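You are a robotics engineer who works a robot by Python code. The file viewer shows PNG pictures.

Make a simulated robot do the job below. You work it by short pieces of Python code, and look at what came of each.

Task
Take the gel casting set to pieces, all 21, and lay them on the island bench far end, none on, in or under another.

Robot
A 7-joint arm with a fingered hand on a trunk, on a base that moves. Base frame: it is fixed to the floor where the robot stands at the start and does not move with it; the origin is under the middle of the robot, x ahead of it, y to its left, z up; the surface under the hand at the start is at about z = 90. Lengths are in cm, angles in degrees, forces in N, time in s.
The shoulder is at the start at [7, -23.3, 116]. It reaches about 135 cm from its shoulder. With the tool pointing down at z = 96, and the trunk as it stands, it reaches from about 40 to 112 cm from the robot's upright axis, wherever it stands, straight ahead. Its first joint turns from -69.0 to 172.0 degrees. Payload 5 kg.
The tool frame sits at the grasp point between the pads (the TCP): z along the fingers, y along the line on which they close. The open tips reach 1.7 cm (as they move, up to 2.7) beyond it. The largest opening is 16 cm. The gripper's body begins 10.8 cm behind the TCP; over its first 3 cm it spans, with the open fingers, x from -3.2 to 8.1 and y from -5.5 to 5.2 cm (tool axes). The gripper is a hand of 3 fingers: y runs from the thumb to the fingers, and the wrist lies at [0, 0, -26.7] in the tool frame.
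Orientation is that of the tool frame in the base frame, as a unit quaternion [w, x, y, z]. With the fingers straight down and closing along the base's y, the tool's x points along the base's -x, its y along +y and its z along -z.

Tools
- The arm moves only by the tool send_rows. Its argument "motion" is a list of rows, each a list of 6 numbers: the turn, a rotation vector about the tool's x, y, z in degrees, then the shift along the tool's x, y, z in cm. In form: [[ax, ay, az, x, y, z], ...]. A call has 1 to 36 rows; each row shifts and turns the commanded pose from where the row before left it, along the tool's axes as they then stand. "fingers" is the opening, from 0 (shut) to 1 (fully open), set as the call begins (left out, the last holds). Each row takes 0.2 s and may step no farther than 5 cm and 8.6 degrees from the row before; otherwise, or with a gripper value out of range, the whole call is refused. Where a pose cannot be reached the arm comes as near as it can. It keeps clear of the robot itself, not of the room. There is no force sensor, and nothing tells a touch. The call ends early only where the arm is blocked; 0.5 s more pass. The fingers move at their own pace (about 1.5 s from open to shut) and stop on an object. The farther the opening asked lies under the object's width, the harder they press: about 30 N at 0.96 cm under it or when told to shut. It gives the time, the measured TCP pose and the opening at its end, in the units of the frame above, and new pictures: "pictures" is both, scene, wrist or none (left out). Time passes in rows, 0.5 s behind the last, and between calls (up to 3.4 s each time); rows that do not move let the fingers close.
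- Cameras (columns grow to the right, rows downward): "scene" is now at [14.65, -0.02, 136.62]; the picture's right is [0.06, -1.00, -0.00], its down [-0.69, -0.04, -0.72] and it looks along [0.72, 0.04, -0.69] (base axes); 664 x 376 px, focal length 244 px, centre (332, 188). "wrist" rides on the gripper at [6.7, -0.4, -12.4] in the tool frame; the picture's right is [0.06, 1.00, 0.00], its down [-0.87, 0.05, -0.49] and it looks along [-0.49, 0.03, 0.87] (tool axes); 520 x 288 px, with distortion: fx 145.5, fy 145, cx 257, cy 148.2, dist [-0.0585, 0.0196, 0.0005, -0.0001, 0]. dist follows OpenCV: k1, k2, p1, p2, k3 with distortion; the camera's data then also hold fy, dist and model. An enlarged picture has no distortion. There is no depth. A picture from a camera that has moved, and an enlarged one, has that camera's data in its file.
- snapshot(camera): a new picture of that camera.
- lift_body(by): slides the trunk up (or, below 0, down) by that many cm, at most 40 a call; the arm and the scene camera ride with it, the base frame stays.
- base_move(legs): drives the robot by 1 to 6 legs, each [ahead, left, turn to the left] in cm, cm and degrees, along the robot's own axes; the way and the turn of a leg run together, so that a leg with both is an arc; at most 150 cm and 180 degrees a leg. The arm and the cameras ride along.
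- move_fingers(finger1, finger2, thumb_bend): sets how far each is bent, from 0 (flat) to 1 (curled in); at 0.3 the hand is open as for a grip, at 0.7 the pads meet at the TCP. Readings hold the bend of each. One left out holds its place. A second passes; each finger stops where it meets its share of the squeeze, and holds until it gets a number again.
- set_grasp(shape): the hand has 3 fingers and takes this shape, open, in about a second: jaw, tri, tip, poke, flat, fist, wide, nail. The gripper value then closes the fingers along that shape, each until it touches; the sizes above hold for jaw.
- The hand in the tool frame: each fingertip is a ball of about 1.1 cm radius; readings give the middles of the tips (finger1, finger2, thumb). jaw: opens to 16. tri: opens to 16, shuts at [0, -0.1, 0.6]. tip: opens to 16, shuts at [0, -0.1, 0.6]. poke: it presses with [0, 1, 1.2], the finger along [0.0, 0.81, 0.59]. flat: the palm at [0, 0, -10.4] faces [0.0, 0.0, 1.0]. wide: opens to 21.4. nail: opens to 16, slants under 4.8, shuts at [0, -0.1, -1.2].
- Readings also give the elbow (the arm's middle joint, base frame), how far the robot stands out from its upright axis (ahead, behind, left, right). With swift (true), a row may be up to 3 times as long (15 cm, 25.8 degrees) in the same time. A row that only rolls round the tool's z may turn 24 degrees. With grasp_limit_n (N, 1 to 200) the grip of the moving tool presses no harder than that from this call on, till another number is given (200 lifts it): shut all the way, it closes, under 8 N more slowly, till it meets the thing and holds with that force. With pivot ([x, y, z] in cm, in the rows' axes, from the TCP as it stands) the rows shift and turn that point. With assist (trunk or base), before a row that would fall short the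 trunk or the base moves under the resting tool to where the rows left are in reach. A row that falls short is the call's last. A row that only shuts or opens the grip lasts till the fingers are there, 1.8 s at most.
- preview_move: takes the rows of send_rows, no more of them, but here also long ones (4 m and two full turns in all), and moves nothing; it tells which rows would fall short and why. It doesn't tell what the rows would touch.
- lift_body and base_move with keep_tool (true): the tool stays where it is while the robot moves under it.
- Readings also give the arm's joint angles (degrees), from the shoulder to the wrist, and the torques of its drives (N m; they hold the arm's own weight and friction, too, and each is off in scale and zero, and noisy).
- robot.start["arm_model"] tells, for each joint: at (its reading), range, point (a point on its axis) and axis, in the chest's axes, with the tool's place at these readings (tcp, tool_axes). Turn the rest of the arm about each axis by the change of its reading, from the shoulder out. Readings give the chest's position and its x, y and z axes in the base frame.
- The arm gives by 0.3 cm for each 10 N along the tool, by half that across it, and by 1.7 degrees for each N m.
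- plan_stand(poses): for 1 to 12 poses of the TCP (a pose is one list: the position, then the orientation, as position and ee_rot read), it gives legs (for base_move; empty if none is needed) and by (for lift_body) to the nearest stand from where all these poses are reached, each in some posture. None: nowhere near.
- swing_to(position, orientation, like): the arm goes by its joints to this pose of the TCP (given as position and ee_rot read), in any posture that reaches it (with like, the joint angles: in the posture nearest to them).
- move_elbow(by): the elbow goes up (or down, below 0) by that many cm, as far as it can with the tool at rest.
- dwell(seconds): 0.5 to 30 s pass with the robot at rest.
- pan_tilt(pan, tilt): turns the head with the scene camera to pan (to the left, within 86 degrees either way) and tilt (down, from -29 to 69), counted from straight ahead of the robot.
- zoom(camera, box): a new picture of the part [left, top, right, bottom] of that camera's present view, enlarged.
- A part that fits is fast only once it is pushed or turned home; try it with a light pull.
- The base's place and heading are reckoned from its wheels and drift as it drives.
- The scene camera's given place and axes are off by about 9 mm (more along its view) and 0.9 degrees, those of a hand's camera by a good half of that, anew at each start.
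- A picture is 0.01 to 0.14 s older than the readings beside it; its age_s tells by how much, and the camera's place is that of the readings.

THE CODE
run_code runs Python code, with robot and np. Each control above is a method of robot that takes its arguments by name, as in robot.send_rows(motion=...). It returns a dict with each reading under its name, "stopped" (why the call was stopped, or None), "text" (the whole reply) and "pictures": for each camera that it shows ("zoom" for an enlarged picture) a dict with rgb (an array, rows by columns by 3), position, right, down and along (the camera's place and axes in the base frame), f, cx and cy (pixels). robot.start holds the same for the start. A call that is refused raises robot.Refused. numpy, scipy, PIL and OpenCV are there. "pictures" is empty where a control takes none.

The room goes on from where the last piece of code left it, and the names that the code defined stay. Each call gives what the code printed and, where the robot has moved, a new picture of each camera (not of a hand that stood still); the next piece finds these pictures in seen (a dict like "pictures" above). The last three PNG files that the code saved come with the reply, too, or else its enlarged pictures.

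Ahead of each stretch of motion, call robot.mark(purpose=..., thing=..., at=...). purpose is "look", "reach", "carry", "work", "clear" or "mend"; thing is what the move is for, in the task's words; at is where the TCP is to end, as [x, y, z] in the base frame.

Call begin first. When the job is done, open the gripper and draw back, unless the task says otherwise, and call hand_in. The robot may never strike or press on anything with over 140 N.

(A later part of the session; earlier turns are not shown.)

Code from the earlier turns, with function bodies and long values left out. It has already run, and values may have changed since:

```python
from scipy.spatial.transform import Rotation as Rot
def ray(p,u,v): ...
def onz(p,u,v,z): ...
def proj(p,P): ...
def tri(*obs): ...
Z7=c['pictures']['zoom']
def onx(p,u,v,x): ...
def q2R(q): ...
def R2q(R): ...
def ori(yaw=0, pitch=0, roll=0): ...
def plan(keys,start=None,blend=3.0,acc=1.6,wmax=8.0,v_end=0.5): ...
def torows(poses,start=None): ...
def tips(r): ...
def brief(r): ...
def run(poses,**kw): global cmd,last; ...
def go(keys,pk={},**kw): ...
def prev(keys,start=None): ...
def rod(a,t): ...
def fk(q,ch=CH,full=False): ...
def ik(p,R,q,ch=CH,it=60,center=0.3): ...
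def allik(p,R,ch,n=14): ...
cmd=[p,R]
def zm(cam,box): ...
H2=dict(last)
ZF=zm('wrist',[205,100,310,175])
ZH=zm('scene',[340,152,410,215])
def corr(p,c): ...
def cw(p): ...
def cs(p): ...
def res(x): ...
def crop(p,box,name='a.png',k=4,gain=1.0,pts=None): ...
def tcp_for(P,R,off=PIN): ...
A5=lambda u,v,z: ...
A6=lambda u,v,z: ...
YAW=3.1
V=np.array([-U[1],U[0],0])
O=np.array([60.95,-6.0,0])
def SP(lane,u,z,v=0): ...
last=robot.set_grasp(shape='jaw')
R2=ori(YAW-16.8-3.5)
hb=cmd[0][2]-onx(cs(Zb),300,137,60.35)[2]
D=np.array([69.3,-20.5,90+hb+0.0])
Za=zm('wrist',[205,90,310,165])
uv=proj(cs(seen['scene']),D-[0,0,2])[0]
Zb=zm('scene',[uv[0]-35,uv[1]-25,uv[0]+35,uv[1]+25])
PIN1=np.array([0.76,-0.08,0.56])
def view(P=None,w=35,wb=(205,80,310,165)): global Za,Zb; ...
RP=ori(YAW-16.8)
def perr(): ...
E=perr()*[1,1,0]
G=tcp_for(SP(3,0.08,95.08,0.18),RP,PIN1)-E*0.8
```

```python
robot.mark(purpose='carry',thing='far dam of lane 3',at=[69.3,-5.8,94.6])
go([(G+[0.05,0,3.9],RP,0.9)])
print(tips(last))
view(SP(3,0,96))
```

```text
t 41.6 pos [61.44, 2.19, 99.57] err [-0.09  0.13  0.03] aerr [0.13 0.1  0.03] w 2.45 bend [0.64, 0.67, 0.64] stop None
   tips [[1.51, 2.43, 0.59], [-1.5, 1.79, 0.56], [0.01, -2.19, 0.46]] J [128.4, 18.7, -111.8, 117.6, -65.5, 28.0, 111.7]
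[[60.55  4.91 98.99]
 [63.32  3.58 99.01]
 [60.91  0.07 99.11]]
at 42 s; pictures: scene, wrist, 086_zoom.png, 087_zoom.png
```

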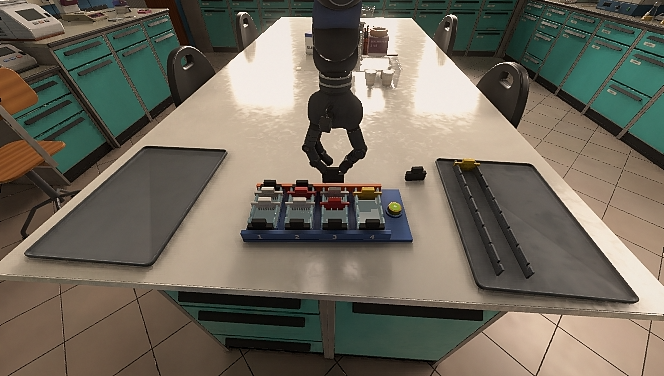

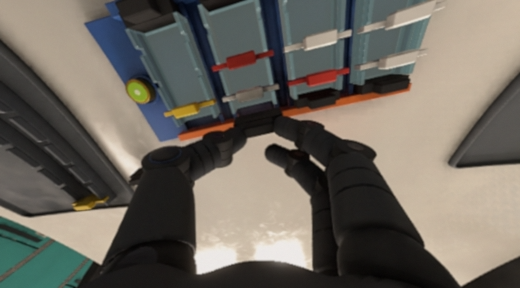

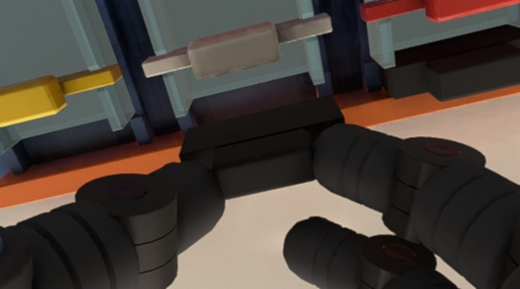

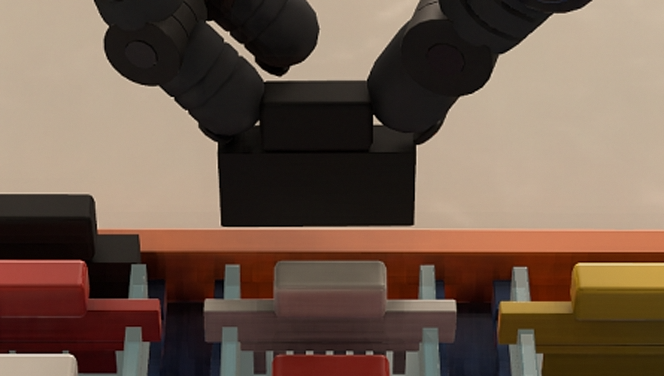

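```python
print(onx(cs(Zb),317,225,60.15))
def sep(i=0): t=np.array(last['fingertips']);return np.linalg.norm(t[i]-t[2])
def set_fd(lane,y,h=94.54):
    global D
    D=np.array([69.3,y,h]);p=cmd[0].copy()
    robot.mark(purpose='carry',thing=f'far dam of lane {lane}',at=D.tolist())
    go([([68,y+(p[1]-y)*0.15,99.4],RP,3.0,2.5),(D+[0,0,1.8],RP,2.2,1),(D,RP,0.9)])
    print('sep',sep());assert sep()>4.5
    robot.mark(purpose='clear',thing=f'far dam of lane {lane}',at=(D+[0,0,4]).tolist())
    run([(D,RP)],fingers=0.245)
def hover_fd(lane,dv=0.15):
    G=tcp_for(SP(lane,0.08,95.1,dv),RP,PIN1)+[0.1,0,0]
    robot.mark(purpose='reach',thing=f'far dam of lane {lane}',at=G.tolist())
    p=cmd[0].copy();d=(p-G)*[1,1,0];d/=np.linalg.norm(d)
    go([(p+[0,0,5.0],RP,1.8,2),(G+d*2+[0,0,4.0],RP,4,2),(G+[0,0,2.2],RP,2)])
    print(tips(last));view(SP(lane,0,96));print(proj(cw(Za),SP(lane,0,95.3)),proj(cs(Zb),SP(lane,0,95.3)))
set_fd(3,-6.0)
hover_fd(2)
```

```text
[60.15  2.43 95.02]
t 43.6 pos [69.28, -5.93, 94.63] err [-0.02  0.07  0.09] aerr [ 0.03  0.23 -0.08] w 2.44 bend [0.64, 0.66, 0.64] stop None
   tips [[1.51, 2.43, 0.59], [-1.51, 1.88, 0.46], [0.01, -2.19, 0.46]] J [125.4, 23.5, -119.6, 112.2, -64.9, 24.5, 99.4]
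sep 4.8591460155051935
t 44.9 pos [69.27, -5.92, 94.6] err [-0.03  0.08  0.06] aerr [0.03 0.23 0.03] w 4.08 bend [0.6, 0.61, 0.6] stop None
   tips [[1.5, 3.16, 0.67], [-1.47, 3.07, 0.66], [0.0, -3.06, 0.48]] J [125.4, 23.5, -119.6, 112.3, -64.9, 24.4, 99.4]
t 47.4 pos [60.95, 10.02, 97.99] err [-0.06 -0.01  0.13] aerr [ 0.    0.   -0.08] w 4.06 bend [0.6, 0.61, 0.6] stop None
   tips [[1.51, 3.09, 0.5], [-1.47, 3.07, 0.66], [-0.02, -3.19, 0.51]] J [125.9, 11.0, -109.7, 113.3, -64.6, 27.5, 116.1]
[[60.22 13.38 97.49]
 [63.11 12.65 97.33]
 [60.21  6.92 97.48]]
[[257.82 150.18]] [[335.9  206.48]]
at 47 s; pictures: scene, wrist, 092_zoom.png, 093_zoom.png
```

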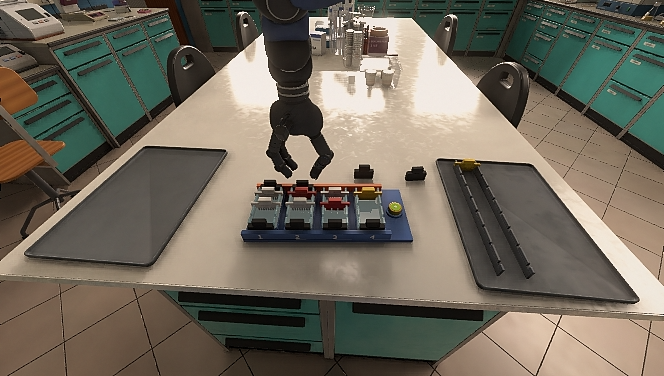

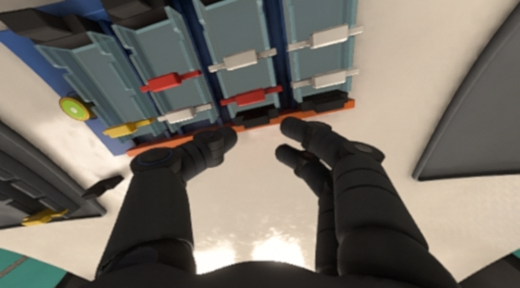

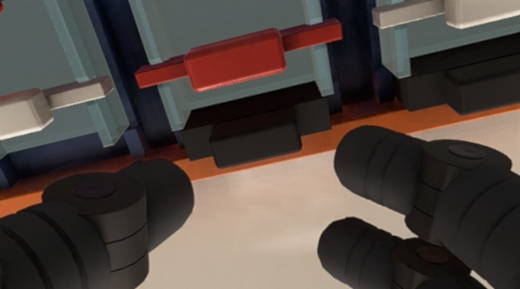

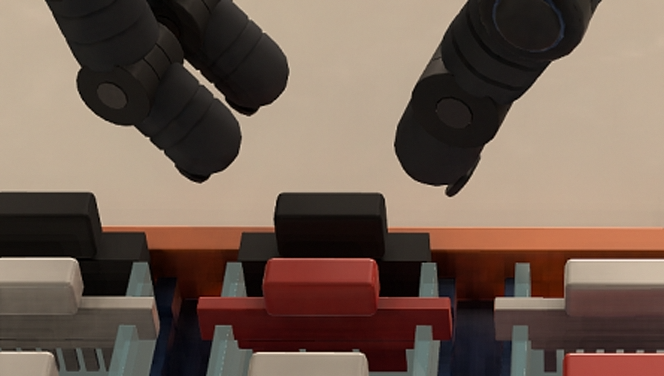

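```python
def take_fd(lane,dv,du=0.08):
    global G
    E=perr()*[1,1,0]
    G=tcp_for(SP(lane,du,95.1,dv),RP,PIN1)-E*0.7
    go([(G,RP,1.0)]);print(tips(last))
    run([(G,RP)]*2,fingers=0.125,grasp_limit_n=15);print(tips(last),sep())
    assert 4.6<sep()<5.35
    robot.mark(purpose='carry',thing=f'far dam of lane {lane}',at=[69.3,float(SP(lane,0,0)[1]),94.6])
    go([(G+[0.05,0,3.9],RP,0.9)]);print(sep());view(SP(lane,0,96))
take_fd(2,0.03)
```

```text
t 48.4 pos [60.9, 9.96, 95.66] err [-0.07  0.05  0.  ] aerr [0.03 0.23 0.03] w 4.06 bend [0.6, 0.61, 0.6] stop None
   tips [[1.51, 3.09, 0.5], [-1.47, 3.07, 0.66], [-0.02, -3.19, 0.51]] J [124.2, 10.9, -110.3, 113.9, -64.2, 25.3, 116.5]
[[60.16 13.32 95.16]
 [63.05 12.6  94.99]
 [60.16  6.86 95.15]]
t 49.7 pos [60.97, 9.91, 95.78] err [ 0.   -0.    0.12] aerr [-0.09  0.24 -0.08] w 2.48 bend [0.64, 0.69, 0.64] stop None
   tips [[1.48, 2.4, 0.6], [-1.51, 1.5, 0.36], [0.01, -2.16, 0.42]] J [124.2, 10.9, -110.3, 113.9, -64.3, 25.4, 116.5]
[[60.1  12.59 95.18]
 [62.79 11.01 95.41]
 [60.44  7.81 95.37]] 4.794465559371555
t 51.1 pos [60.86, 9.89, 99.65] err [-0.16 -0.02  0.09] aerr [0.03 0.23 0.03] w 2.3 bend [0.63, 0.67, 0.65] stop None
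   tips [[1.53, 2.41, 0.67], [-1.42, 1.7, 0.37], [0.01, -2.16, 0.42]] J [127.0, 11.5, -108.9, 113.0, -65.4, 28.9, 115.6]
4.8226341349930335
at 51 s; pictures: scene, wrist, 098_zoom.png, 099_zoom.png
```

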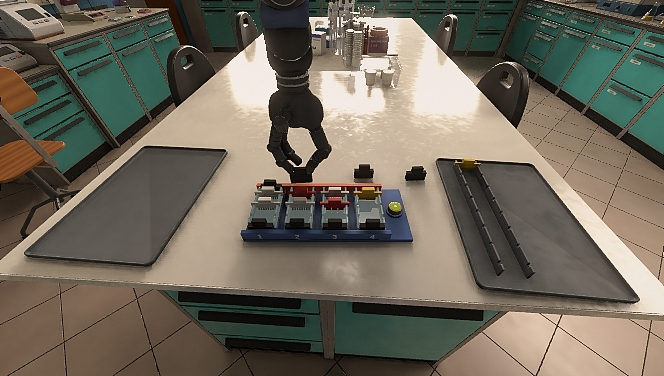

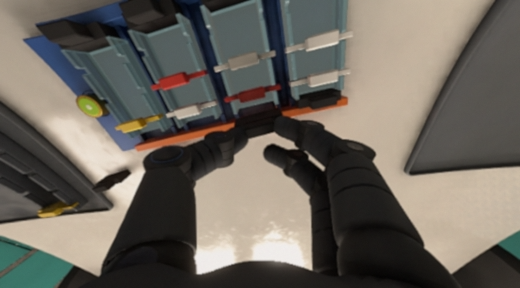

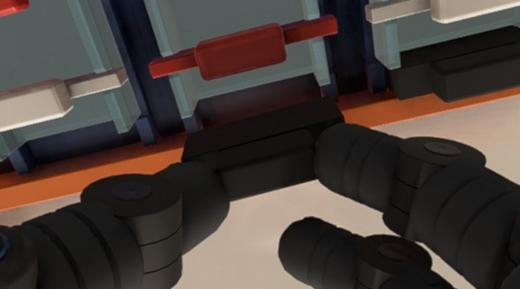

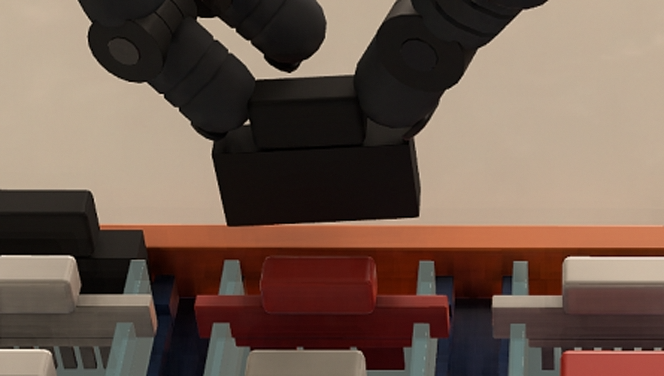

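```python
set_fd(2,8.4,94.6)
hover_fd(1,0.0)
```

```text
t 53.0 pos [69.3, 8.32, 94.74] err [ 0.   -0.08  0.14] aerr [ 0.03  0.23 -0.19] w 2.16 bend [0.64, 0.67, 0.65] stop None
   tips [[1.45, 2.31, 0.67], [-1.52, 1.89, 0.36], [-0.05, -2.25, 0.53]] J [122.8, 10.7, -114.9, 104.5, -64.3, 26.7, 106.5]
sep 4.8024160586105
t 54.5 pos [69.18, 8.4, 94.65] err [-0.12  0.    0.05] aerr [ 0.03  0.23 -0.19] w 3.88 bend [0.6, 0.6, 0.61] stop None
   tips [[1.42, 3.14, 0.58], [-1.45, 2.98, 0.6], [0.02, -3.15, 0.45]] J [122.8, 10.7, -114.9, 104.5, -64.3, 26.6, 106.6]
t 56.8 pos [60.5, 17.77, 97.89] err [-0.09 -0.1   0.03] aerr [-0.1   0.13 -0.19] w 3.85 bend [0.6, 0.6, 0.61] stop None
   tips [[1.49, 2.95, 0.61], [-1.45, 2.98, 0.6], [0.02, -3.15, 0.45]] J [125.0, 3.6, -107.7, 107.4, -64.7, 28.7, 118.5]
[[59.76 20.99 97.28]
 [62.62 20.31 97.28]
 [59.72 14.72 97.45]]
[[258.05 150.39]] [[338.46 206.23]]
at 57 s; pictures: scene, wrist, 104_zoom.png, 105_zoom.png
```

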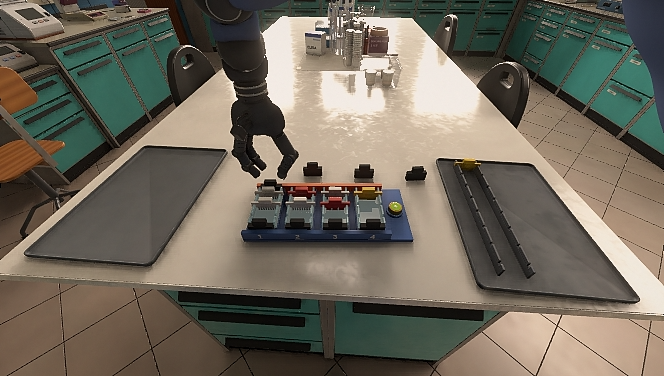

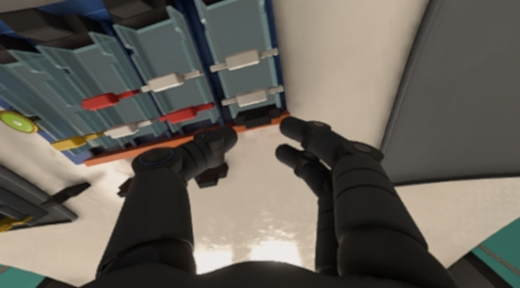

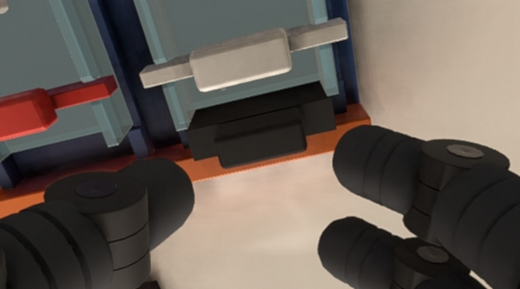

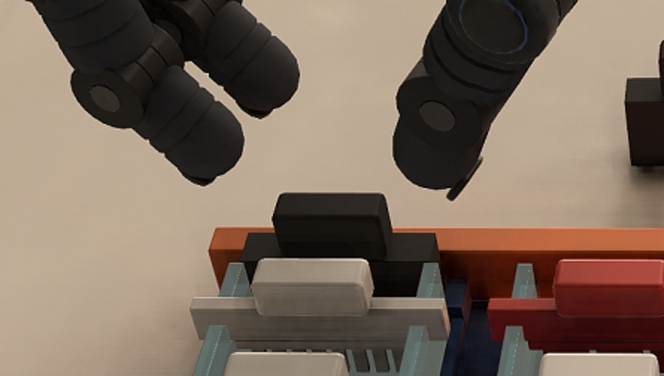

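```python
take_fd(1,0.15)
```

```text
t 57.8 pos [60.52, 18.16, 95.81] err [-0.02  0.08  0.15] aerr [0.03 0.23 0.03] w 3.85 bend [0.6, 0.6, 0.61] stop None
   tips [[1.49, 2.95, 0.61], [-1.45, 2.98, 0.6], [0.02, -3.15, 0.45]] J [123.3, 3.1, -108.2, 107.6, -64.3, 26.8, 119.0]
[[59.77 21.38 95.2 ]
 [62.63 20.71 95.2 ]
 [59.75 15.1  95.36]]
t 59.3 pos [60.45, 18.04, 95.64] err [-0.09 -0.04 -0.02] aerr [-0.33  0.15  0.03] w 2.48 bend [0.64, 0.68, 0.64] stop None
   tips [[1.61, 2.31, 0.62], [-1.51, 1.56, 0.4], [0.11, -2.35, 0.5]] J [123.4, 3.0, -108.3, 107.5, -64.5, 27.0, 118.8]
[[59.43 20.66 95.01]
 [62.28 19.2  95.23]
 [59.79 15.78 95.15]] 4.896937818678118
t 60.8 pos [60.58, 18.07, 99.65] err [-0.01 -0.01  0.09] aerr [0.24 0.09 0.03] w 2.36 bend [0.63, 0.66, 0.64] stop None
   tips [[1.46, 2.37, 0.58], [-1.52, 1.87, 0.44], [-0.01, -2.26, 0.39]] J [126.0, 3.7, -106.9, 106.7, -65.5, 30.2, 117.9]
4.861470970807087
at 61 s; pictures: scene, wrist, 110_zoom.png, 111_zoom.png
```

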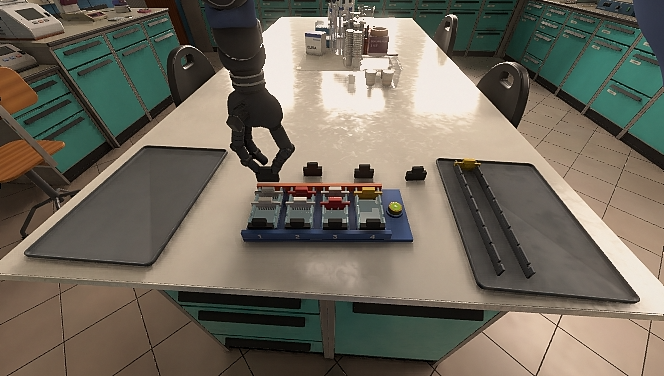

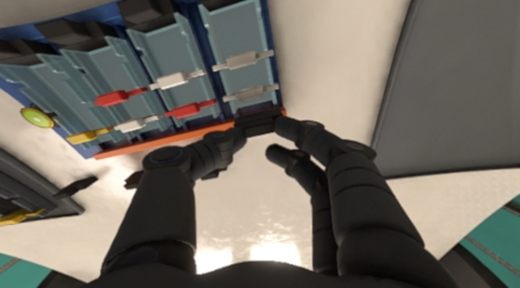

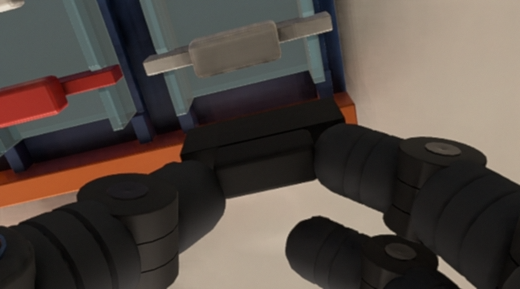

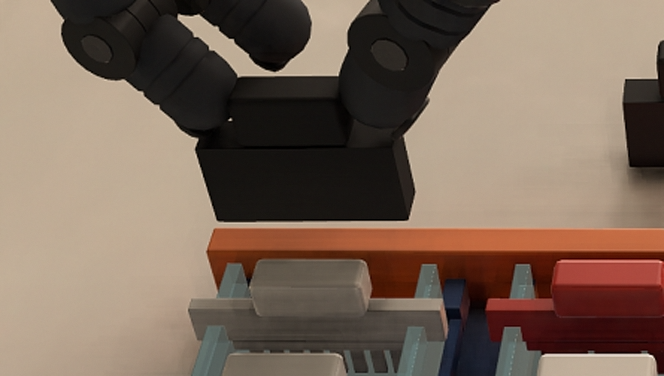

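```python
set_fd(1,22.8,94.58)
RB=ori(YAW+90);JAW=np.array([0,-0.05,0.57])
def hover_b(thing,P,R=RB,up=2.4,lift=5.0,fingers=None,side=2.0,hi=4.2):
    G=tcp_for(P,R,JAW)
    robot.mark(purpose='reach',thing=thing,at=G.tolist())
    p=cmd[0].copy();d=(p-G)*[1,1,0];d/=np.linalg.norm(d)
    go([(p+[0,0,lift],cmd[1],1.8,2),(G+d*side+[0,0,hi],R,4,2),(G+[0,0,up],R,2)],**({} if fingers is None else dict(fingers=fingers)))
    print(tips(last))
P=SP(1,-12.45,94.8,0.1)
hover_b('near dam of lane 1',P,lift=5.4,hi=4.8)
view(P+[0,0,1]);print(proj(cw(Za),SP(1,-12.45,95.3)),proj(cs(Zb),SP(1,-12.45,95.3)))
```

```text
t 63.0 pos [69.35, 22.72, 94.68] err [ 0.05 -0.08  0.1 ] aerr [ 0.14  0.21 -0.19] w 2.27 bend [0.64, 0.66, 0.65] stop None
   tips [[1.49, 2.36, 0.62], [-1.52, 1.87, 0.44], [-0.01, -2.26, 0.39]] J [121.7, -3.1, -113.1, 92.3, -63.8, 30.5, 109.8]
sep 4.862848959200768
t 64.1 pos [69.35, 22.71, 94.68] err [ 0.05 -0.09  0.1 ] aerr [0.13 0.1  0.03] w 3.91 bend [0.6, 0.61, 0.6] stop None
   tips [[1.54, 3.0, 0.6], [-1.45, 2.94, 0.61], [-0.01, -3.09, 0.47]] J [121.7, -3.1, -113.1, 92.3, -63.8, 30.5, 109.8]
t 68.4 pos [47.07, 17.45, 97.95] err [-0.09  0.06  0.18] aerr [0.07 0.25 0.14] w 3.92 bend [0.6, 0.6, 0.6] stop None
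   tips [[1.54, 3.0, 0.6], [-1.5, 3.05, 0.62], [-0.04, -3.16, 0.46]] J [136.8, 0.9, -110.7, 122.9, -47.5, 29.1, 31.3]
[[44.16 15.74 97.36]
 [43.94 18.78 97.35]
 [50.22 17.67 97.48]]
[[254.69 171.9 ]] [[342.87 202.58]]
at 68 s; pictures: scene, wrist, 116_zoom.png, 117_zoom.png
```

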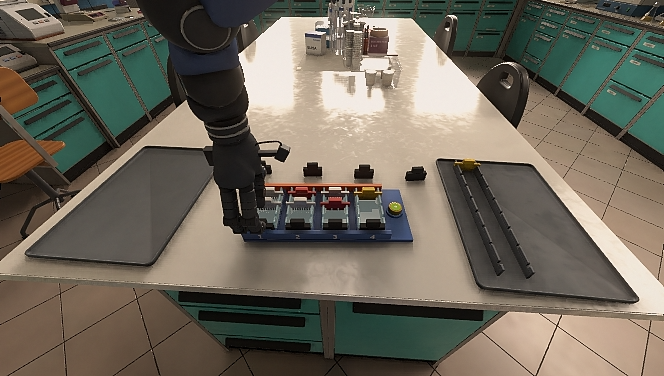

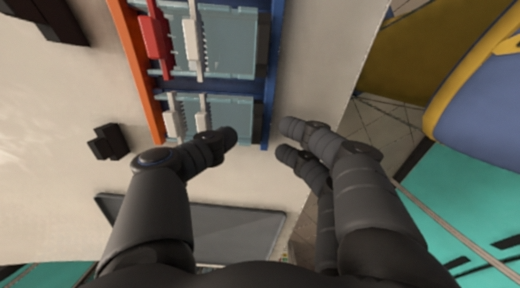

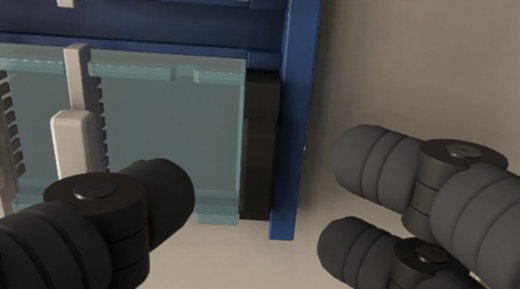

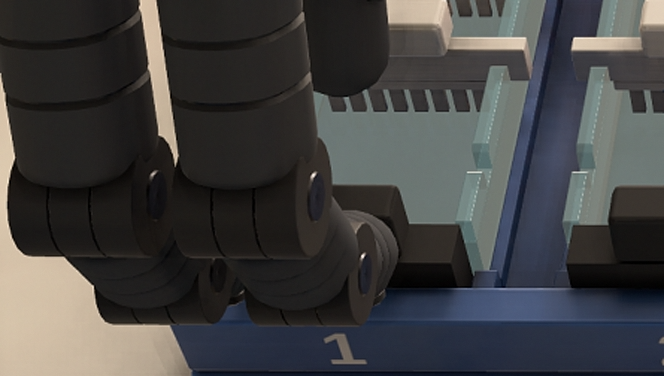

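```python
def take_b(thing,P,R=RB,op=0.14,lift=5.6,dest=None,force=12,shut=0.02):
    global G
    E=perr()*[1,1,0]
    G=tcp_for(P,R,JAW)-E*0.7
    go([(G,R,0.9)],fingers=op);print(tips(last))
    run([(G,R)]*2,fingers=shut,grasp_limit_n=force);print(tips(last))
    robot.mark(purpose='carry',thing=thing,at=[float(x) for x in dest])
    go([(G+[0,0,2.5],R,0.9,0),(G+[0,0,lift],R,1.8)])
take_b('near dam of lane 1',SP(1,-12.55,94.75,0.1),dest=[68.5,30,94.3])
view()
```

```text
t 69.4 pos [47.16, 17.39, 95.3] err [ 0.03  0.05 -0.02] aerr [0.07 0.25 0.14] w 2.4 bend [0.65, 0.66, 0.64] stop None
   tips [[1.52, 2.01, 0.7], [-1.47, 1.94, 0.6], [-0.02, -2.22, 0.37]] J [134.8, 0.0, -111.6, 123.3, -47.4, 26.5, 31.6]
[[45.24 15.76 94.61]
 [45.14 18.75 94.71]
 [49.37 17.54 94.92]]
t 70.7 pos [47.15, 17.39, 95.31] err [ 0.02  0.05 -0.01] aerr [0.07 0.25 0.14] w 0.78 bend [0.68, 0.68, 0.68] stop None
   tips [[1.47, 1.38, 0.61], [-1.44, 1.37, 0.6], [0.03, -1.61, 0.56]] J [134.8, 0.0, -111.6, 123.3, -47.4, 26.5, 31.6]
[[45.85 15.85 94.7 ]
 [45.7  18.75 94.72]
 [48.76 17.45 94.74]]
t 72.1 pos [47.11, 17.34, 100.96] err [-0.02 -0.    0.04] aerr [0.07 0.25 0.14] w 0.77 bend [0.68, 0.68, 0.68] stop None
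   tips [[1.47, 1.38, 0.61], [-1.44, 1.37, 0.6], [0.03, -1.61, 0.56]] J [138.7, 2.3, -109.1, 122.2, -48.6, 32.4, 30.6]
at 72 s; pictures: scene, wrist, 122_zoom.png, 123_zoom.png
```

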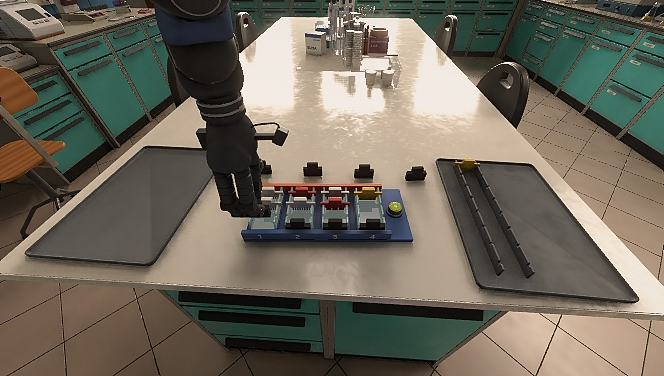

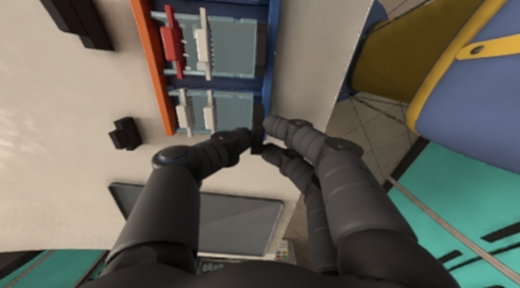

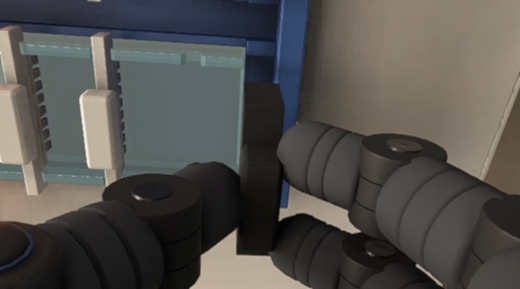

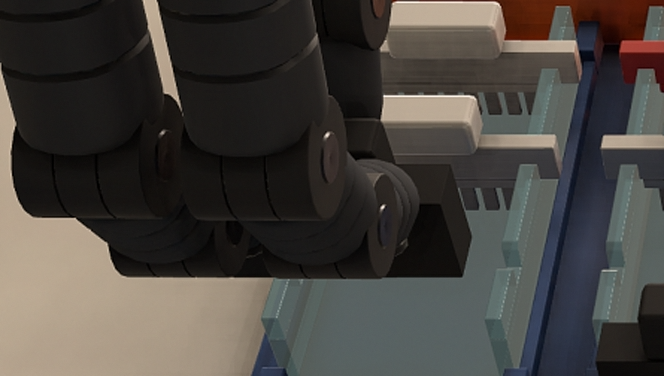

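```python
def set_b(thing,xy,h,R=RB,op=0.14,wmin=0.5):
    global D
    D=np.array([xy[0],xy[1],h]);p=cmd[0].copy();d=(p-D)*[1,1,0];d/=np.linalg.norm(d)
    assert last['width']>wmin
    robot.mark(purpose='carry',thing=thing,at=D.tolist())
    go([(np.r_[(D+d*0.5)[:2],p[2]],R,4.0,2.5),(D+[0,0,1.6],R,2.2,1),(D,R,0.9)])
    assert last['width']>wmin
    robot.mark(purpose='clear',thing=thing,at=(D+[0,0,4]).tolist())
    run([(D,R)],fingers=op)
set_b('near dam of lane 1',(68.5,30.2),94.28)
P=SP(2,-12.55,94.75,0.05)
hover_b('near dam of lane 2',P,lift=5.2,hi=4.4)
view(P+[0,0,1]);print(proj(cw(Za),SP(2,-12.55,95.3)),proj(cs(Zb),SP(2,-12.55,95.3)))
```

```text
t 75.7 pos [68.56, 30.11, 94.38] err [ 0.06 -0.09  0.1 ] aerr [ 0.08 -0.08 -0.02] w 0.77 bend [0.68, 0.68, 0.68] stop None
   tips [[1.47, 1.38, 0.61], [-1.44, 1.37, 0.6], [0.03, -1.61, 0.56]] J [129.2, -13.6, -123.2, 87.9, -47.2, 39.1, 12.2]
t 76.9 pos [68.55, 30.11, 94.36] err [ 0.05 -0.09  0.08] aerr [ 0.08 -0.08 -0.02] w 2.14 bend [0.65, 0.64, 0.65] stop None
   tips [[1.51, 2.09, 0.63], [-1.45, 2.2, 0.68], [0.01, -2.28, 0.46]] J [129.3, -13.6, -123.2, 87.9, -47.2, 39.1, 12.2]
t 80.5 pos [47.54, 9.21, 97.78] err [ 0.04 -0.14  0.06] aerr [ 0.08 -0.08 -0.02] w 2.14 bend [0.64, 0.64, 0.65] stop None
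   tips [[1.51, 2.09, 0.63], [-1.45, 2.2, 0.68], [0.01, -2.28, 0.46]] J [138.5, 8.2, -114.1, 129.6, -47.2, 27.3, 28.3]
[[45.53  7.59 97.14]
 [45.27 10.54 97.1 ]
 [49.82  9.32 97.32]]
[[255.84 174.24]] [[332.75 200.11]]
at 81 s; pictures: scene, wrist, 128_zoom.png, 129_zoom.png
```

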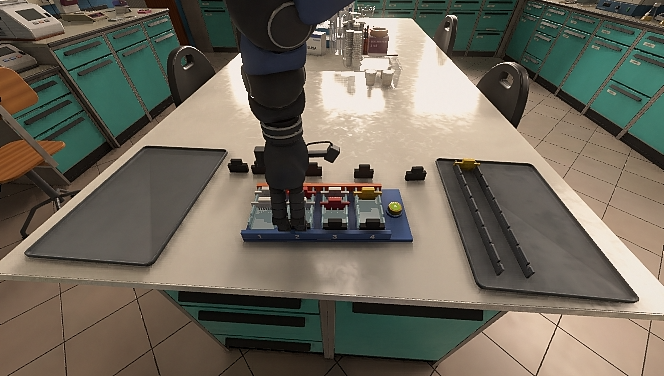

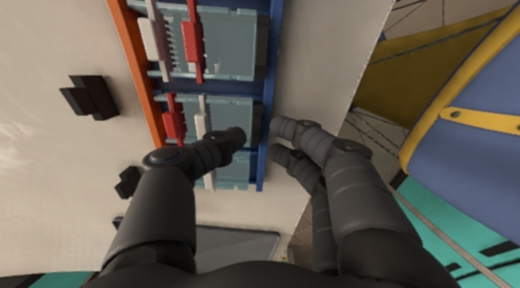

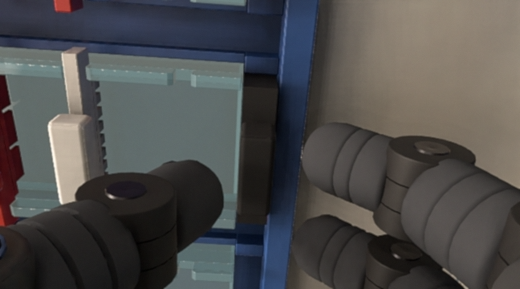

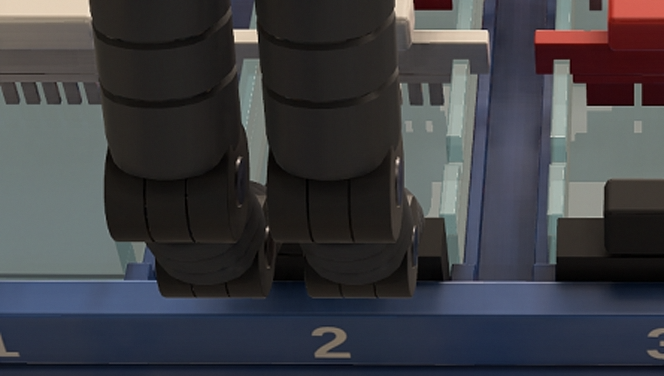

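```python
take_b('near dam of lane 2',SP(2,-12.55,94.75,0.08),dest=[68.5,15.6,94.3])
set_b('near dam of lane 2',(68.5,15.6),94.28)
P=SP(3,-12.55,94.75,0.05)
hover_b('near dam of lane 3',P,lift=5.2,hi=4.4)
view(P+[0,0,1]);print(proj(cw(Za),SP(3,-12.55,95.3)),proj(cs(Zb),SP(3,-12.55,95.3)))
print(ik(tcp_for(SP(4,-12.55,94.75),RB,JAW),RB,last['joint angles']),ik(tcp_for(SP(4,-12.55,100.5),RB,JAW),RB,last['joint angles']))
```

```text
t 81.6 pos [47.49, 9.34, 95.3] err [ 0.02 -0.13 -0.02] aerr [-0.   -0.   -0.02] w 2.14 bend [0.64, 0.64, 0.65] stop None
   tips [[1.51, 2.09, 0.63], [-1.45, 2.2, 0.68], [0.01, -2.28, 0.46]] J [136.4, 7.2, -114.9, 129.9, -47.1, 24.5, 28.7]
[[45.48  7.72 94.67]
 [45.22 10.67 94.62]
 [49.77  9.45 94.84]]
t 82.7 pos [47.49, 9.34, 95.31] err [ 0.02 -0.13 -0.01] aerr [ 0.08 -0.08 -0.02] w 0.97 bend [0.68, 0.68, 0.67] stop None
   tips [[1.47, 1.41, 0.61], [-1.51, 1.35, 0.63], [0.08, -1.56, 0.42]] J [136.4, 7.2, -114.9, 129.9, -47.1, 24.5, 28.6]
[[46.16  7.8  94.7 ]
 [46.06 10.78 94.68]
 [49.05  9.34 94.89]]
t 84.1 pos [47.41, 9.54, 101.06] err [-0.06  0.07  0.14] aerr [ 0.17 -0.16 -0.02] w 0.97 bend [0.68, 0.68, 0.67] stop None
   tips [[1.47, 1.41, 0.61], [-1.51, 1.35, 0.63], [0.08, -1.56, 0.42]] J [140.9, 9.3, -112.7, 128.7, -47.7, 31.0, 27.9]
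t 86.7 pos [68.58, 15.43, 94.21] err [ 0.08 -0.17 -0.07] aerr [-0.   -0.   -0.02] w 0.97 bend [0.68, 0.68, 0.67] stop None
   tips [[1.47, 1.41, 0.61], [-1.51, 1.35, 0.63], [0.08, -1.56, 0.42]] J [130.7, -0.2, -125.0, 101.8, -48.0, 33.0, 8.6]
t 87.8 pos [68.59, 15.43, 94.19] err [ 0.09 -0.17 -0.09] aerr [ 0.08 -0.08 -0.02] w 2.29 bend [0.65, 0.65, 0.64] stop None
   tips [[1.48, 2.08, 0.59], [-1.53, 2.13, 0.63], [0.02, -2.29, 0.39]] J [130.6, -0.2, -125.0, 101.8, -48.0, 32.9, 8.6]
t 90.7 pos [47.94, 1.21, 97.69] err [ 0.01 -0.15 -0.03] aerr [ 0.17 -0.16 -0.02] w 2.33 bend [0.65, 0.65, 0.64] stop None
   tips [[1.48, 2.08, 0.59], [-1.53, 2.13, 0.63], [0.02, -2.29, 0.39]] J [140.6, 15.7, -118.8, 134.9, -47.3, 25.9, 23.5]
[[45.94 -0.38 97.09]
 [45.73  2.63 97.06]
 [50.23  1.31 97.31]]
[[258.99 181.07]] [[331.7  199.68]]
(array([ 126.28,   29.28, -108.01,  138.64,  -66.62,   21.14,   15.62]), np.float64(4.205107781002716e-14), np.float64(5.359027552257203)) (array([ 131.51,   30.43, -105.8 ,  137.19,  -67.4 ,   28.41,   14.38]), np.float64(1.8168994424261503e-14), np.float64(6.814992049773622))
at 91 s; pictures: scene, wrist, 137_zoom.png, 138_zoom.png
```

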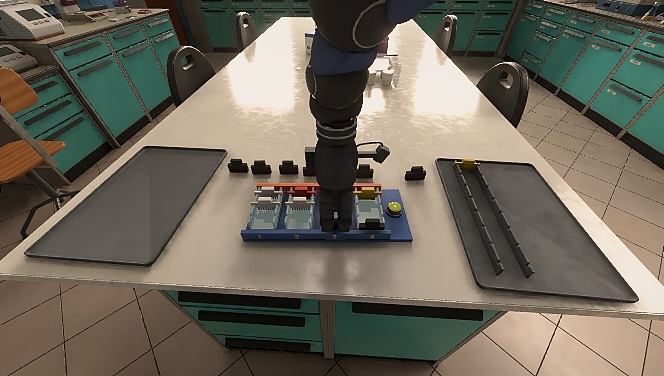

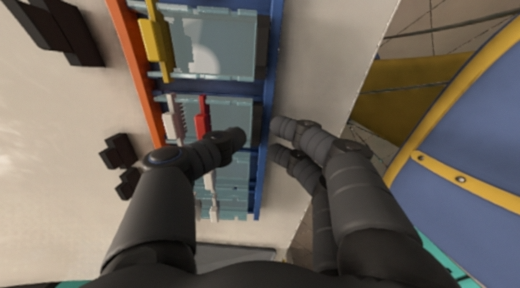

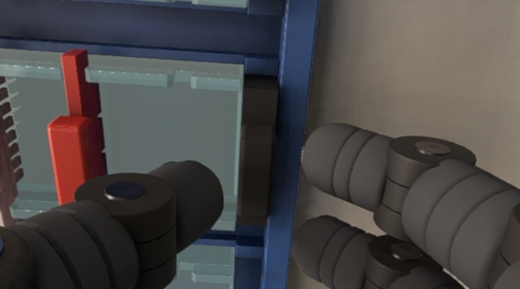

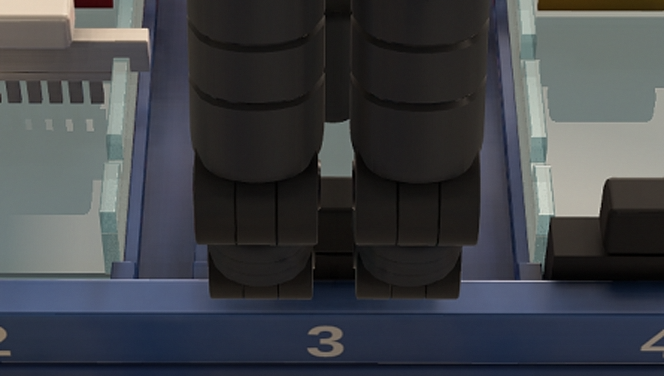

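```python
take_b('near dam of lane 3',SP(3,-12.55,94.75,0.05),dest=[68.5,1.2,94.3])
set_b('near dam of lane 3',(68.5,1.3),94.3)
P=SP(4,-12.55,94.75,0.05)
hover_b('near dam of lane 4',P,lift=5.2,hi=4.4)
view(P+[0,0,1]);print(proj(cw(Za),SP(4,-12.55,95.3)),proj(cs(Zb),SP(4,-12.55,95.3)))
```

```text
t 91.7 pos [47.94, 1.39, 95.25] err [ 0.01 -0.07 -0.07] aerr [-0.   -0.   -0.02] w 2.33 bend [0.65, 0.65, 0.64] stop None
   tips [[1.48, 2.08, 0.59], [-1.53, 2.13, 0.63], [0.02, -2.29, 0.39]] J [138.3, 14.7, -119.5, 135.2, -47.2, 23.0, 23.8]
[[45.94 -0.2  94.66]
 [45.73  2.8  94.62]
 [50.23  1.49 94.86]]
t 93.1 pos [47.91, 1.39, 95.28] err [-0.02 -0.07 -0.04] aerr [ 0.08 -0.08 -0.02] w 1.04 bend [0.68, 0.68, 0.67] stop None
   tips [[1.52, 1.35, 0.67], [-1.6, 1.38, 0.48], [-0.06, -1.6, 0.43]] J [138.3, 14.7, -119.4, 135.2, -47.2, 23.0, 23.8]
[[46.64 -0.2  94.61]
 [46.45  2.91 94.8 ]
 [49.51  1.54 94.85]]
t 94.6 pos [47.93, 1.38, 100.84] err [ 0.   -0.08 -0.08] aerr [ 0.17 -0.16 -0.02] w 1.01 bend [0.68, 0.68, 0.67] stop None
   tips [[1.52, 1.35, 0.67], [-1.6, 1.38, 0.48], [-0.06, -1.6, 0.43]] J [143.2, 16.7, -117.5, 133.9, -47.7, 30.0, 22.9]
t 97.4 pos [68.42, 1.21, 94.28] err [-0.08 -0.09 -0.02] aerr [ 0.08 -0.08 -0.02] w 0.44 bend [0.69, 0.7, 0.69] stop None
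   tips [[1.5, 1.2, 0.62], [-1.51, 1.16, 0.6], [0.02, -1.4, 0.44]] J [131.1, 13.4, -127.0, 111.2, -52.2, 28.2, 1.0]
Traceback (most recent call last):
  File "code41", line 2, in <module>
    set_b('near dam of lane 3',(68.5,1.3),94.3)
    ~~~~~^^^^^^^^^^^^^^^^^^^^^^^^^^^^^^^^^^^^^^
  File "code39", line 7, in set_b
    assert last['width']>wmin
           ^^^^^^^^^^^^^^^^^^
AssertionError
at 97 s; pictures: scene, wrist
```

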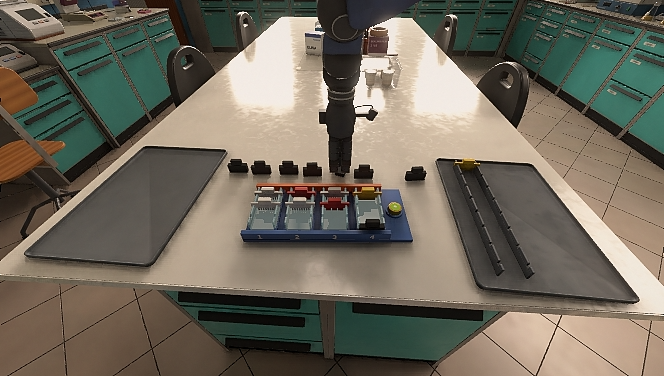

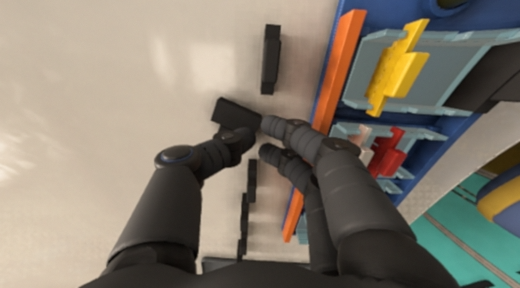

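```python
view(wb=(190,75,310,175),w=30)
crop(Za,(0,0,520,289),'a.png',2,1.8);crop(Zb,(0,0,664,376),'b.png',2,1.8);print(tips(last))
```

```text
[[67.3  -0.35 93.66]
 [67.18  2.66 93.68]
 [69.82  1.27 93.84]]
at 97 s; pictures: a.png, b.png
```

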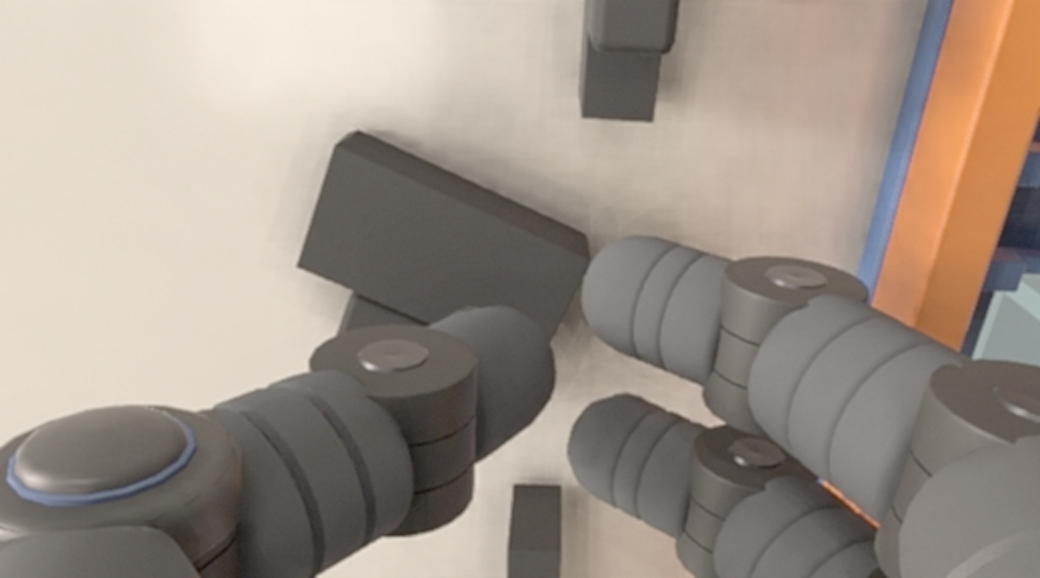

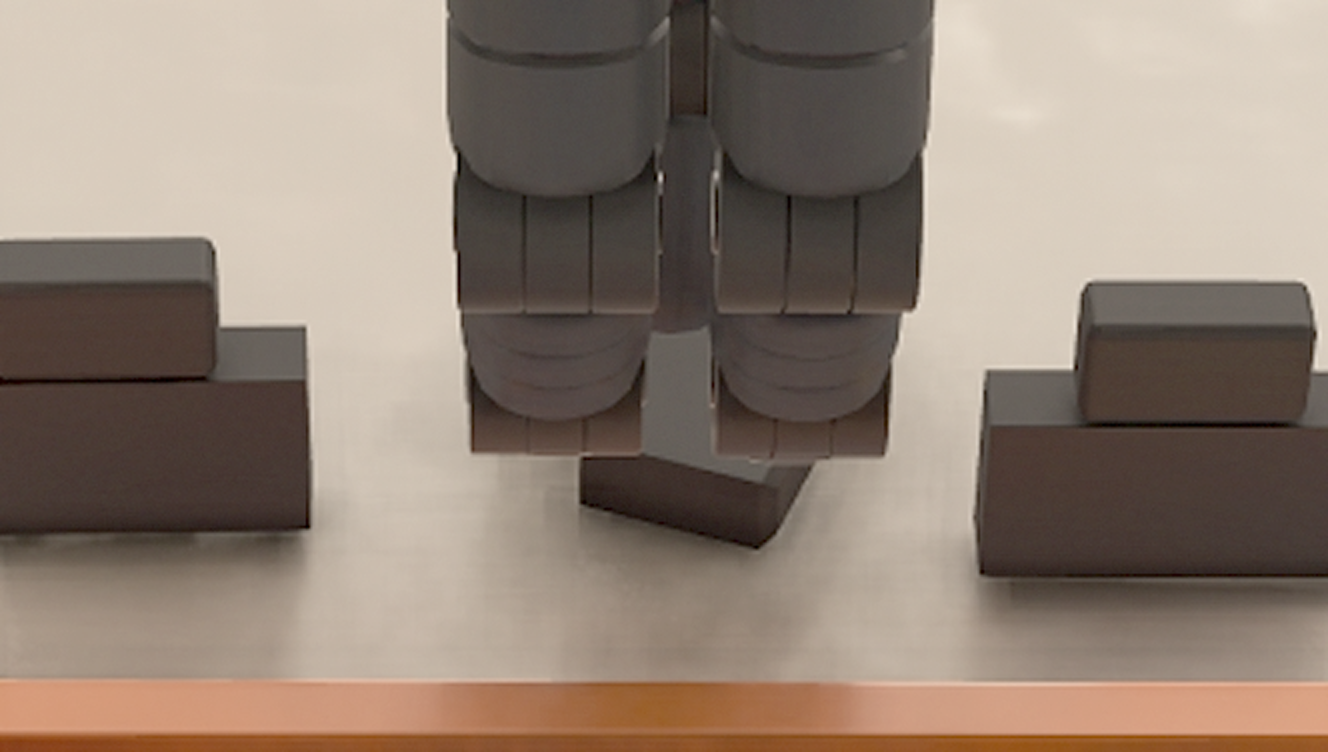

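```python
def totool(r,P): return q2R(r['ee_rot']).inv().apply(np.array(P)-r['position'])
for n,a,b in (('thumb k',(42,135),(461,67)),('f1 k',(504,93),(212,157))):
    X,e=tri((cw(ZF),*a),(cs(ZH),*b));print(n,totool(H2,X),e)
print('tips then',totool(H2,np.array([[54.3,-3.7,101.4],[58.2,-9.9,101.5]])))
def ontoolx(r,p,u,v,x):
    o,d=ray(p,u,v);R=q2R(r['ee_rot']);o=totool(r,o);d=R.inv().apply(d);return o+d*(x-o[0])/d[0]
for x in (1.1,1.25):
    print(x,'thumb k1',ontoolx(last,cw(Za),196,177,x),'k2',ontoolx(last,cw(Za),52,224,x+0.3),'f1 k1',ontoolx(last,cw(Za),398,138,1.5+x),'f2 k1',ontoolx(last,cw(Za),379,226,-1.5+x),'f1 k2',ontoolx(last,cw(Za),517,200,1.5+x+.1))
print(last['fingertips'])
print('tray walls',[ (onz(cs(Z7),u,119,93.7)-O)@V for u in (92,108,296,312)])
print('wall top',tri((cs(Z7),304,118),(cw(ZF),171,115)),'comb bottom',onx(cs(Z7),204,231,58.1),'bar bottom',onx(cs(Z7),204,198,57.93))
print('fallen dam',[onz(cw(Za),u,v,91.2) for u,v in((169,72),(150,133),(293,128),(277,168))])
```

```text
thumb k [ 1.3  -4.84 -2.07] [0.03, 0.03]
f1 k [ 2.59  5.01 -1.42] [0.04, 0.04]
tips then [[ 1.5   3.29  0.52]
 [ 0.02 -3.89  0.42]]
1.1 thumb k1 [ 1.1  -2.78 -1.62] k2 [ 1.4  -5.29 -5.05] f1 k1 [ 2.6   3.02 -1.37] f2 k1 [-0.4   3.03 -1.34] f1 k2 [ 2.7   4.56 -5.15]
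1.25 thumb k1 [ 1.25 -2.72 -1.94] k2 [ 1.55 -5.15 -5.28] f1 k1 [ 2.75  2.88 -1.82] f2 k1 [-0.25  2.95 -1.59] f1 k2 [ 2.85  4.35 -5.46]
[[1.5, 1.2, 0.62], [-1.51, 1.16, 0.6], [0.02, -1.4, 0.44]]
tray walls [np.float64(2.9384988324316077), np.float64(2.5111409267936593), np.float64(-2.508847763327456), np.float64(-2.9359560570287493)]
wall top (array([60.3 , -8.72, 93.91]), [0.01, 0.01]) comb bottom [58.1  -6.18 91.73] bar bottom [57.93 -6.04 93.14]
fallen dam [array([73.13, -1.62, 91.2 ]), array([73.92,  0.85, 91.2 ]), array([68.28, -0.04, 91.2 ]), array([68.71,  1.75, 91.2 ])]
at 97 s; pictures: none, as the robot has not moved
```

```python
PIN2=np.array([0.75,-0.11,0.53])
def rv(ax,deg): return Rot.from_rotvec(np.array(ax)*np.radians(deg))
R2P=ori(YAW+90-28.5)
RDAM=rv(V,3)*R2P
print(RDAM.apply([[0,-1.5,.45],[1.5,1.28,.62]]))
P=SP(4,-12.55,94.7,0.05);G=tcp_for(P,RDAM,PIN2)
print(ik(G,RDAM,last['joint angles']))
robot.mark(purpose='reach',thing='near dam of lane 4',at=G.tolist())
p=cmd[0].copy()
go([(p+[0,0,5.5],RB,1.8,2),(G+[2,0.7,4.6],RDAM,4,2),(G+[0,0,2.6],RDAM,2)],fingers=0.14)
last=robot.move_fingers(finger1=0.645,finger2=0.54,thumb_bend=0.65);brief(last);print(tips(last))
view(P+[0,0,1]);print(proj(cw(Za),SP(4,-12.55,95.3)),proj(cs(Zb),SP(4,-12.55,95.3)))
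```

```text
[[ 1.33 -0.64 -0.52]
 [-1.83 -0.81 -0.52]]
(array([ 125.41,   28.55, -108.23,  136.24,  -66.41,   23.88,   42.63]), np.float64(3.4226303564512694e-14), np.float64(7.757789423686944))
t 99.9 pos [48.59, -5.94, 97.95] err [-0.08 -0.04  0.13] aerr [0.02 0.03 0.14] w 2.37 bend [0.65, 0.65, 0.64] stop None
   tips [[1.46, 2.03, 0.54], [-1.49, 2.24, 0.58], [0.03, -2.38, 0.47]] J [137.7, 25.3, -118.5, 136.3, -54.6, 28.2, 43.6]
t 101.2 pos [48.62, -5.92, 97.97] err [-0.05 -0.02  0.15] aerr [0.11 0.09 0.14] w 3.24 bend [0.64, 0.54, 0.64] stop None
   tips [[1.45, 2.18, 0.62], [-1.49, 4.21, 0.62], [-0.04, -2.17, 0.51]] J [137.6, 25.3, -118.5, 136.2, -54.6, 28.4, 43.5]
[[46.   -6.3  97.49]
 [45.42 -2.78 97.52]
 [50.57 -6.81 97.36]]
[[252.75 156.56]] [[329.48 196.73]]
at 101 s; pictures: scene, wrist, 149_zoom.png, 150_zoom.png
```

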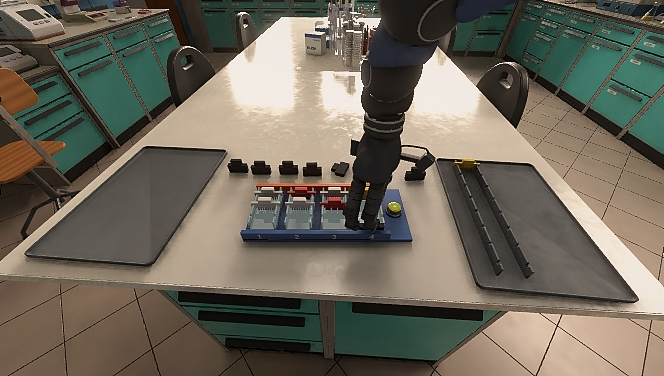

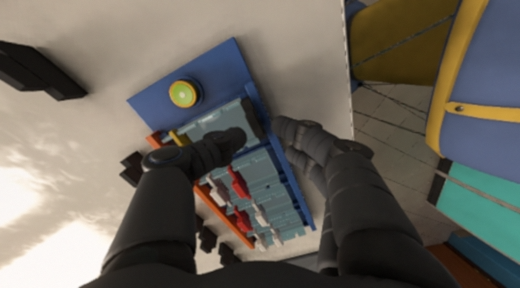

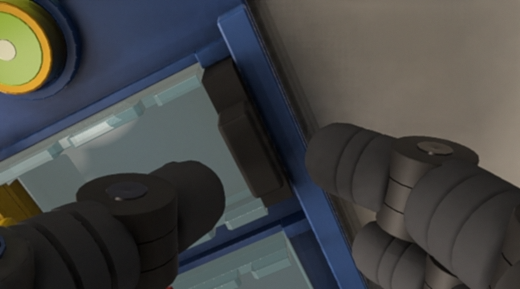

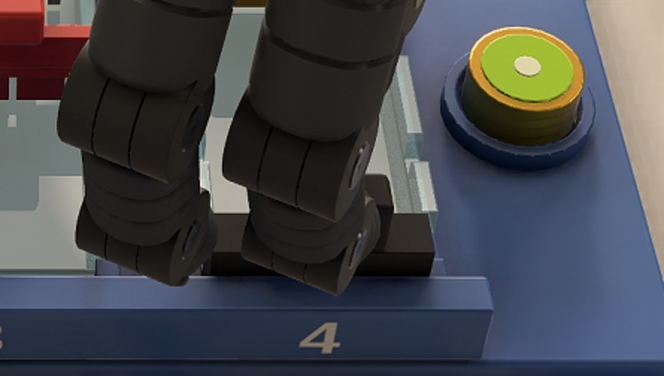

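```python
def pinch(thing,P,R,dest,lift=5.6,force=8,f1=0.715,th=0.715,vd=0.9):
    global G,last
    E=perr()*[1,1,0]
    G=tcp_for(P,R,PIN2)-E*0.7
    go([(G,R,vd)],grasp_limit_n=force);print(tips(last))
    last=robot.move_fingers(finger1=f1,thumb_bend=th);brief(last);print(tips(last),sep())
    assert 2.85<sep()<3.5
    robot.mark(purpose='carry',thing=thing,at=[float(x) for x in dest])
    go([(G+[0,0,2.5],R,0.9,0),(G+[0,0,lift],R,1.8)]);print(sep())
pinch('near dam of lane 4',SP(4,-12.55,94.72,0.05),RDAM,[68.5,-13,94.3])
view()
```

```text
t 102.2 pos [48.73, -5.93, 95.32] err [ 0.03 -0.04  0.08] aerr [0.11 0.09 0.14] w 3.24 bend [0.64, 0.54, 0.64] stop None
   tips [[1.45, 2.18, 0.62], [-1.5, 4.23, 0.64], [-0.04, -2.17, 0.51]] J [135.1, 24.7, -119.3, 136.7, -54.5, 25.0, 43.8]
[[46.11 -6.31 94.84]
 [45.51 -2.77 94.85]
 [50.68 -6.82 94.71]]
t 103.4 pos [48.87, -6.01, 95.36] err [ 0.17 -0.12  0.12] aerr [0.02 0.03 0.14] w 1.62 bend [0.68, 0.54, 0.7] stop None
   tips [[1.44, 1.49, 0.62], [-1.5, 4.23, 0.64], [-0.06, -1.16, 0.51]] J [135.1, 24.7, -119.3, 136.7, -54.5, 25.0, 43.8]
[[46.88 -6.68 94.85]
 [45.65 -2.85 94.88]
 [49.92 -6.45 94.8 ]] 3.0470641607947804
t 104.9 pos [48.8, -5.96, 100.91] err [ 0.1  -0.07  0.07] aerr [0.11 0.09 0.14] w 1.55 bend [0.68, 0.54, 0.7] stop None
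   tips [[1.54, 1.52, 0.66], [-1.5, 4.23, 0.64], [0.01, -1.23, 0.55]] J [140.2, 26.1, -117.4, 135.4, -55.4, 32.1, 42.7]
3.1488886928565765
at 105 s; pictures: scene, wrist, 155_zoom.png, 156_zoom.png
```

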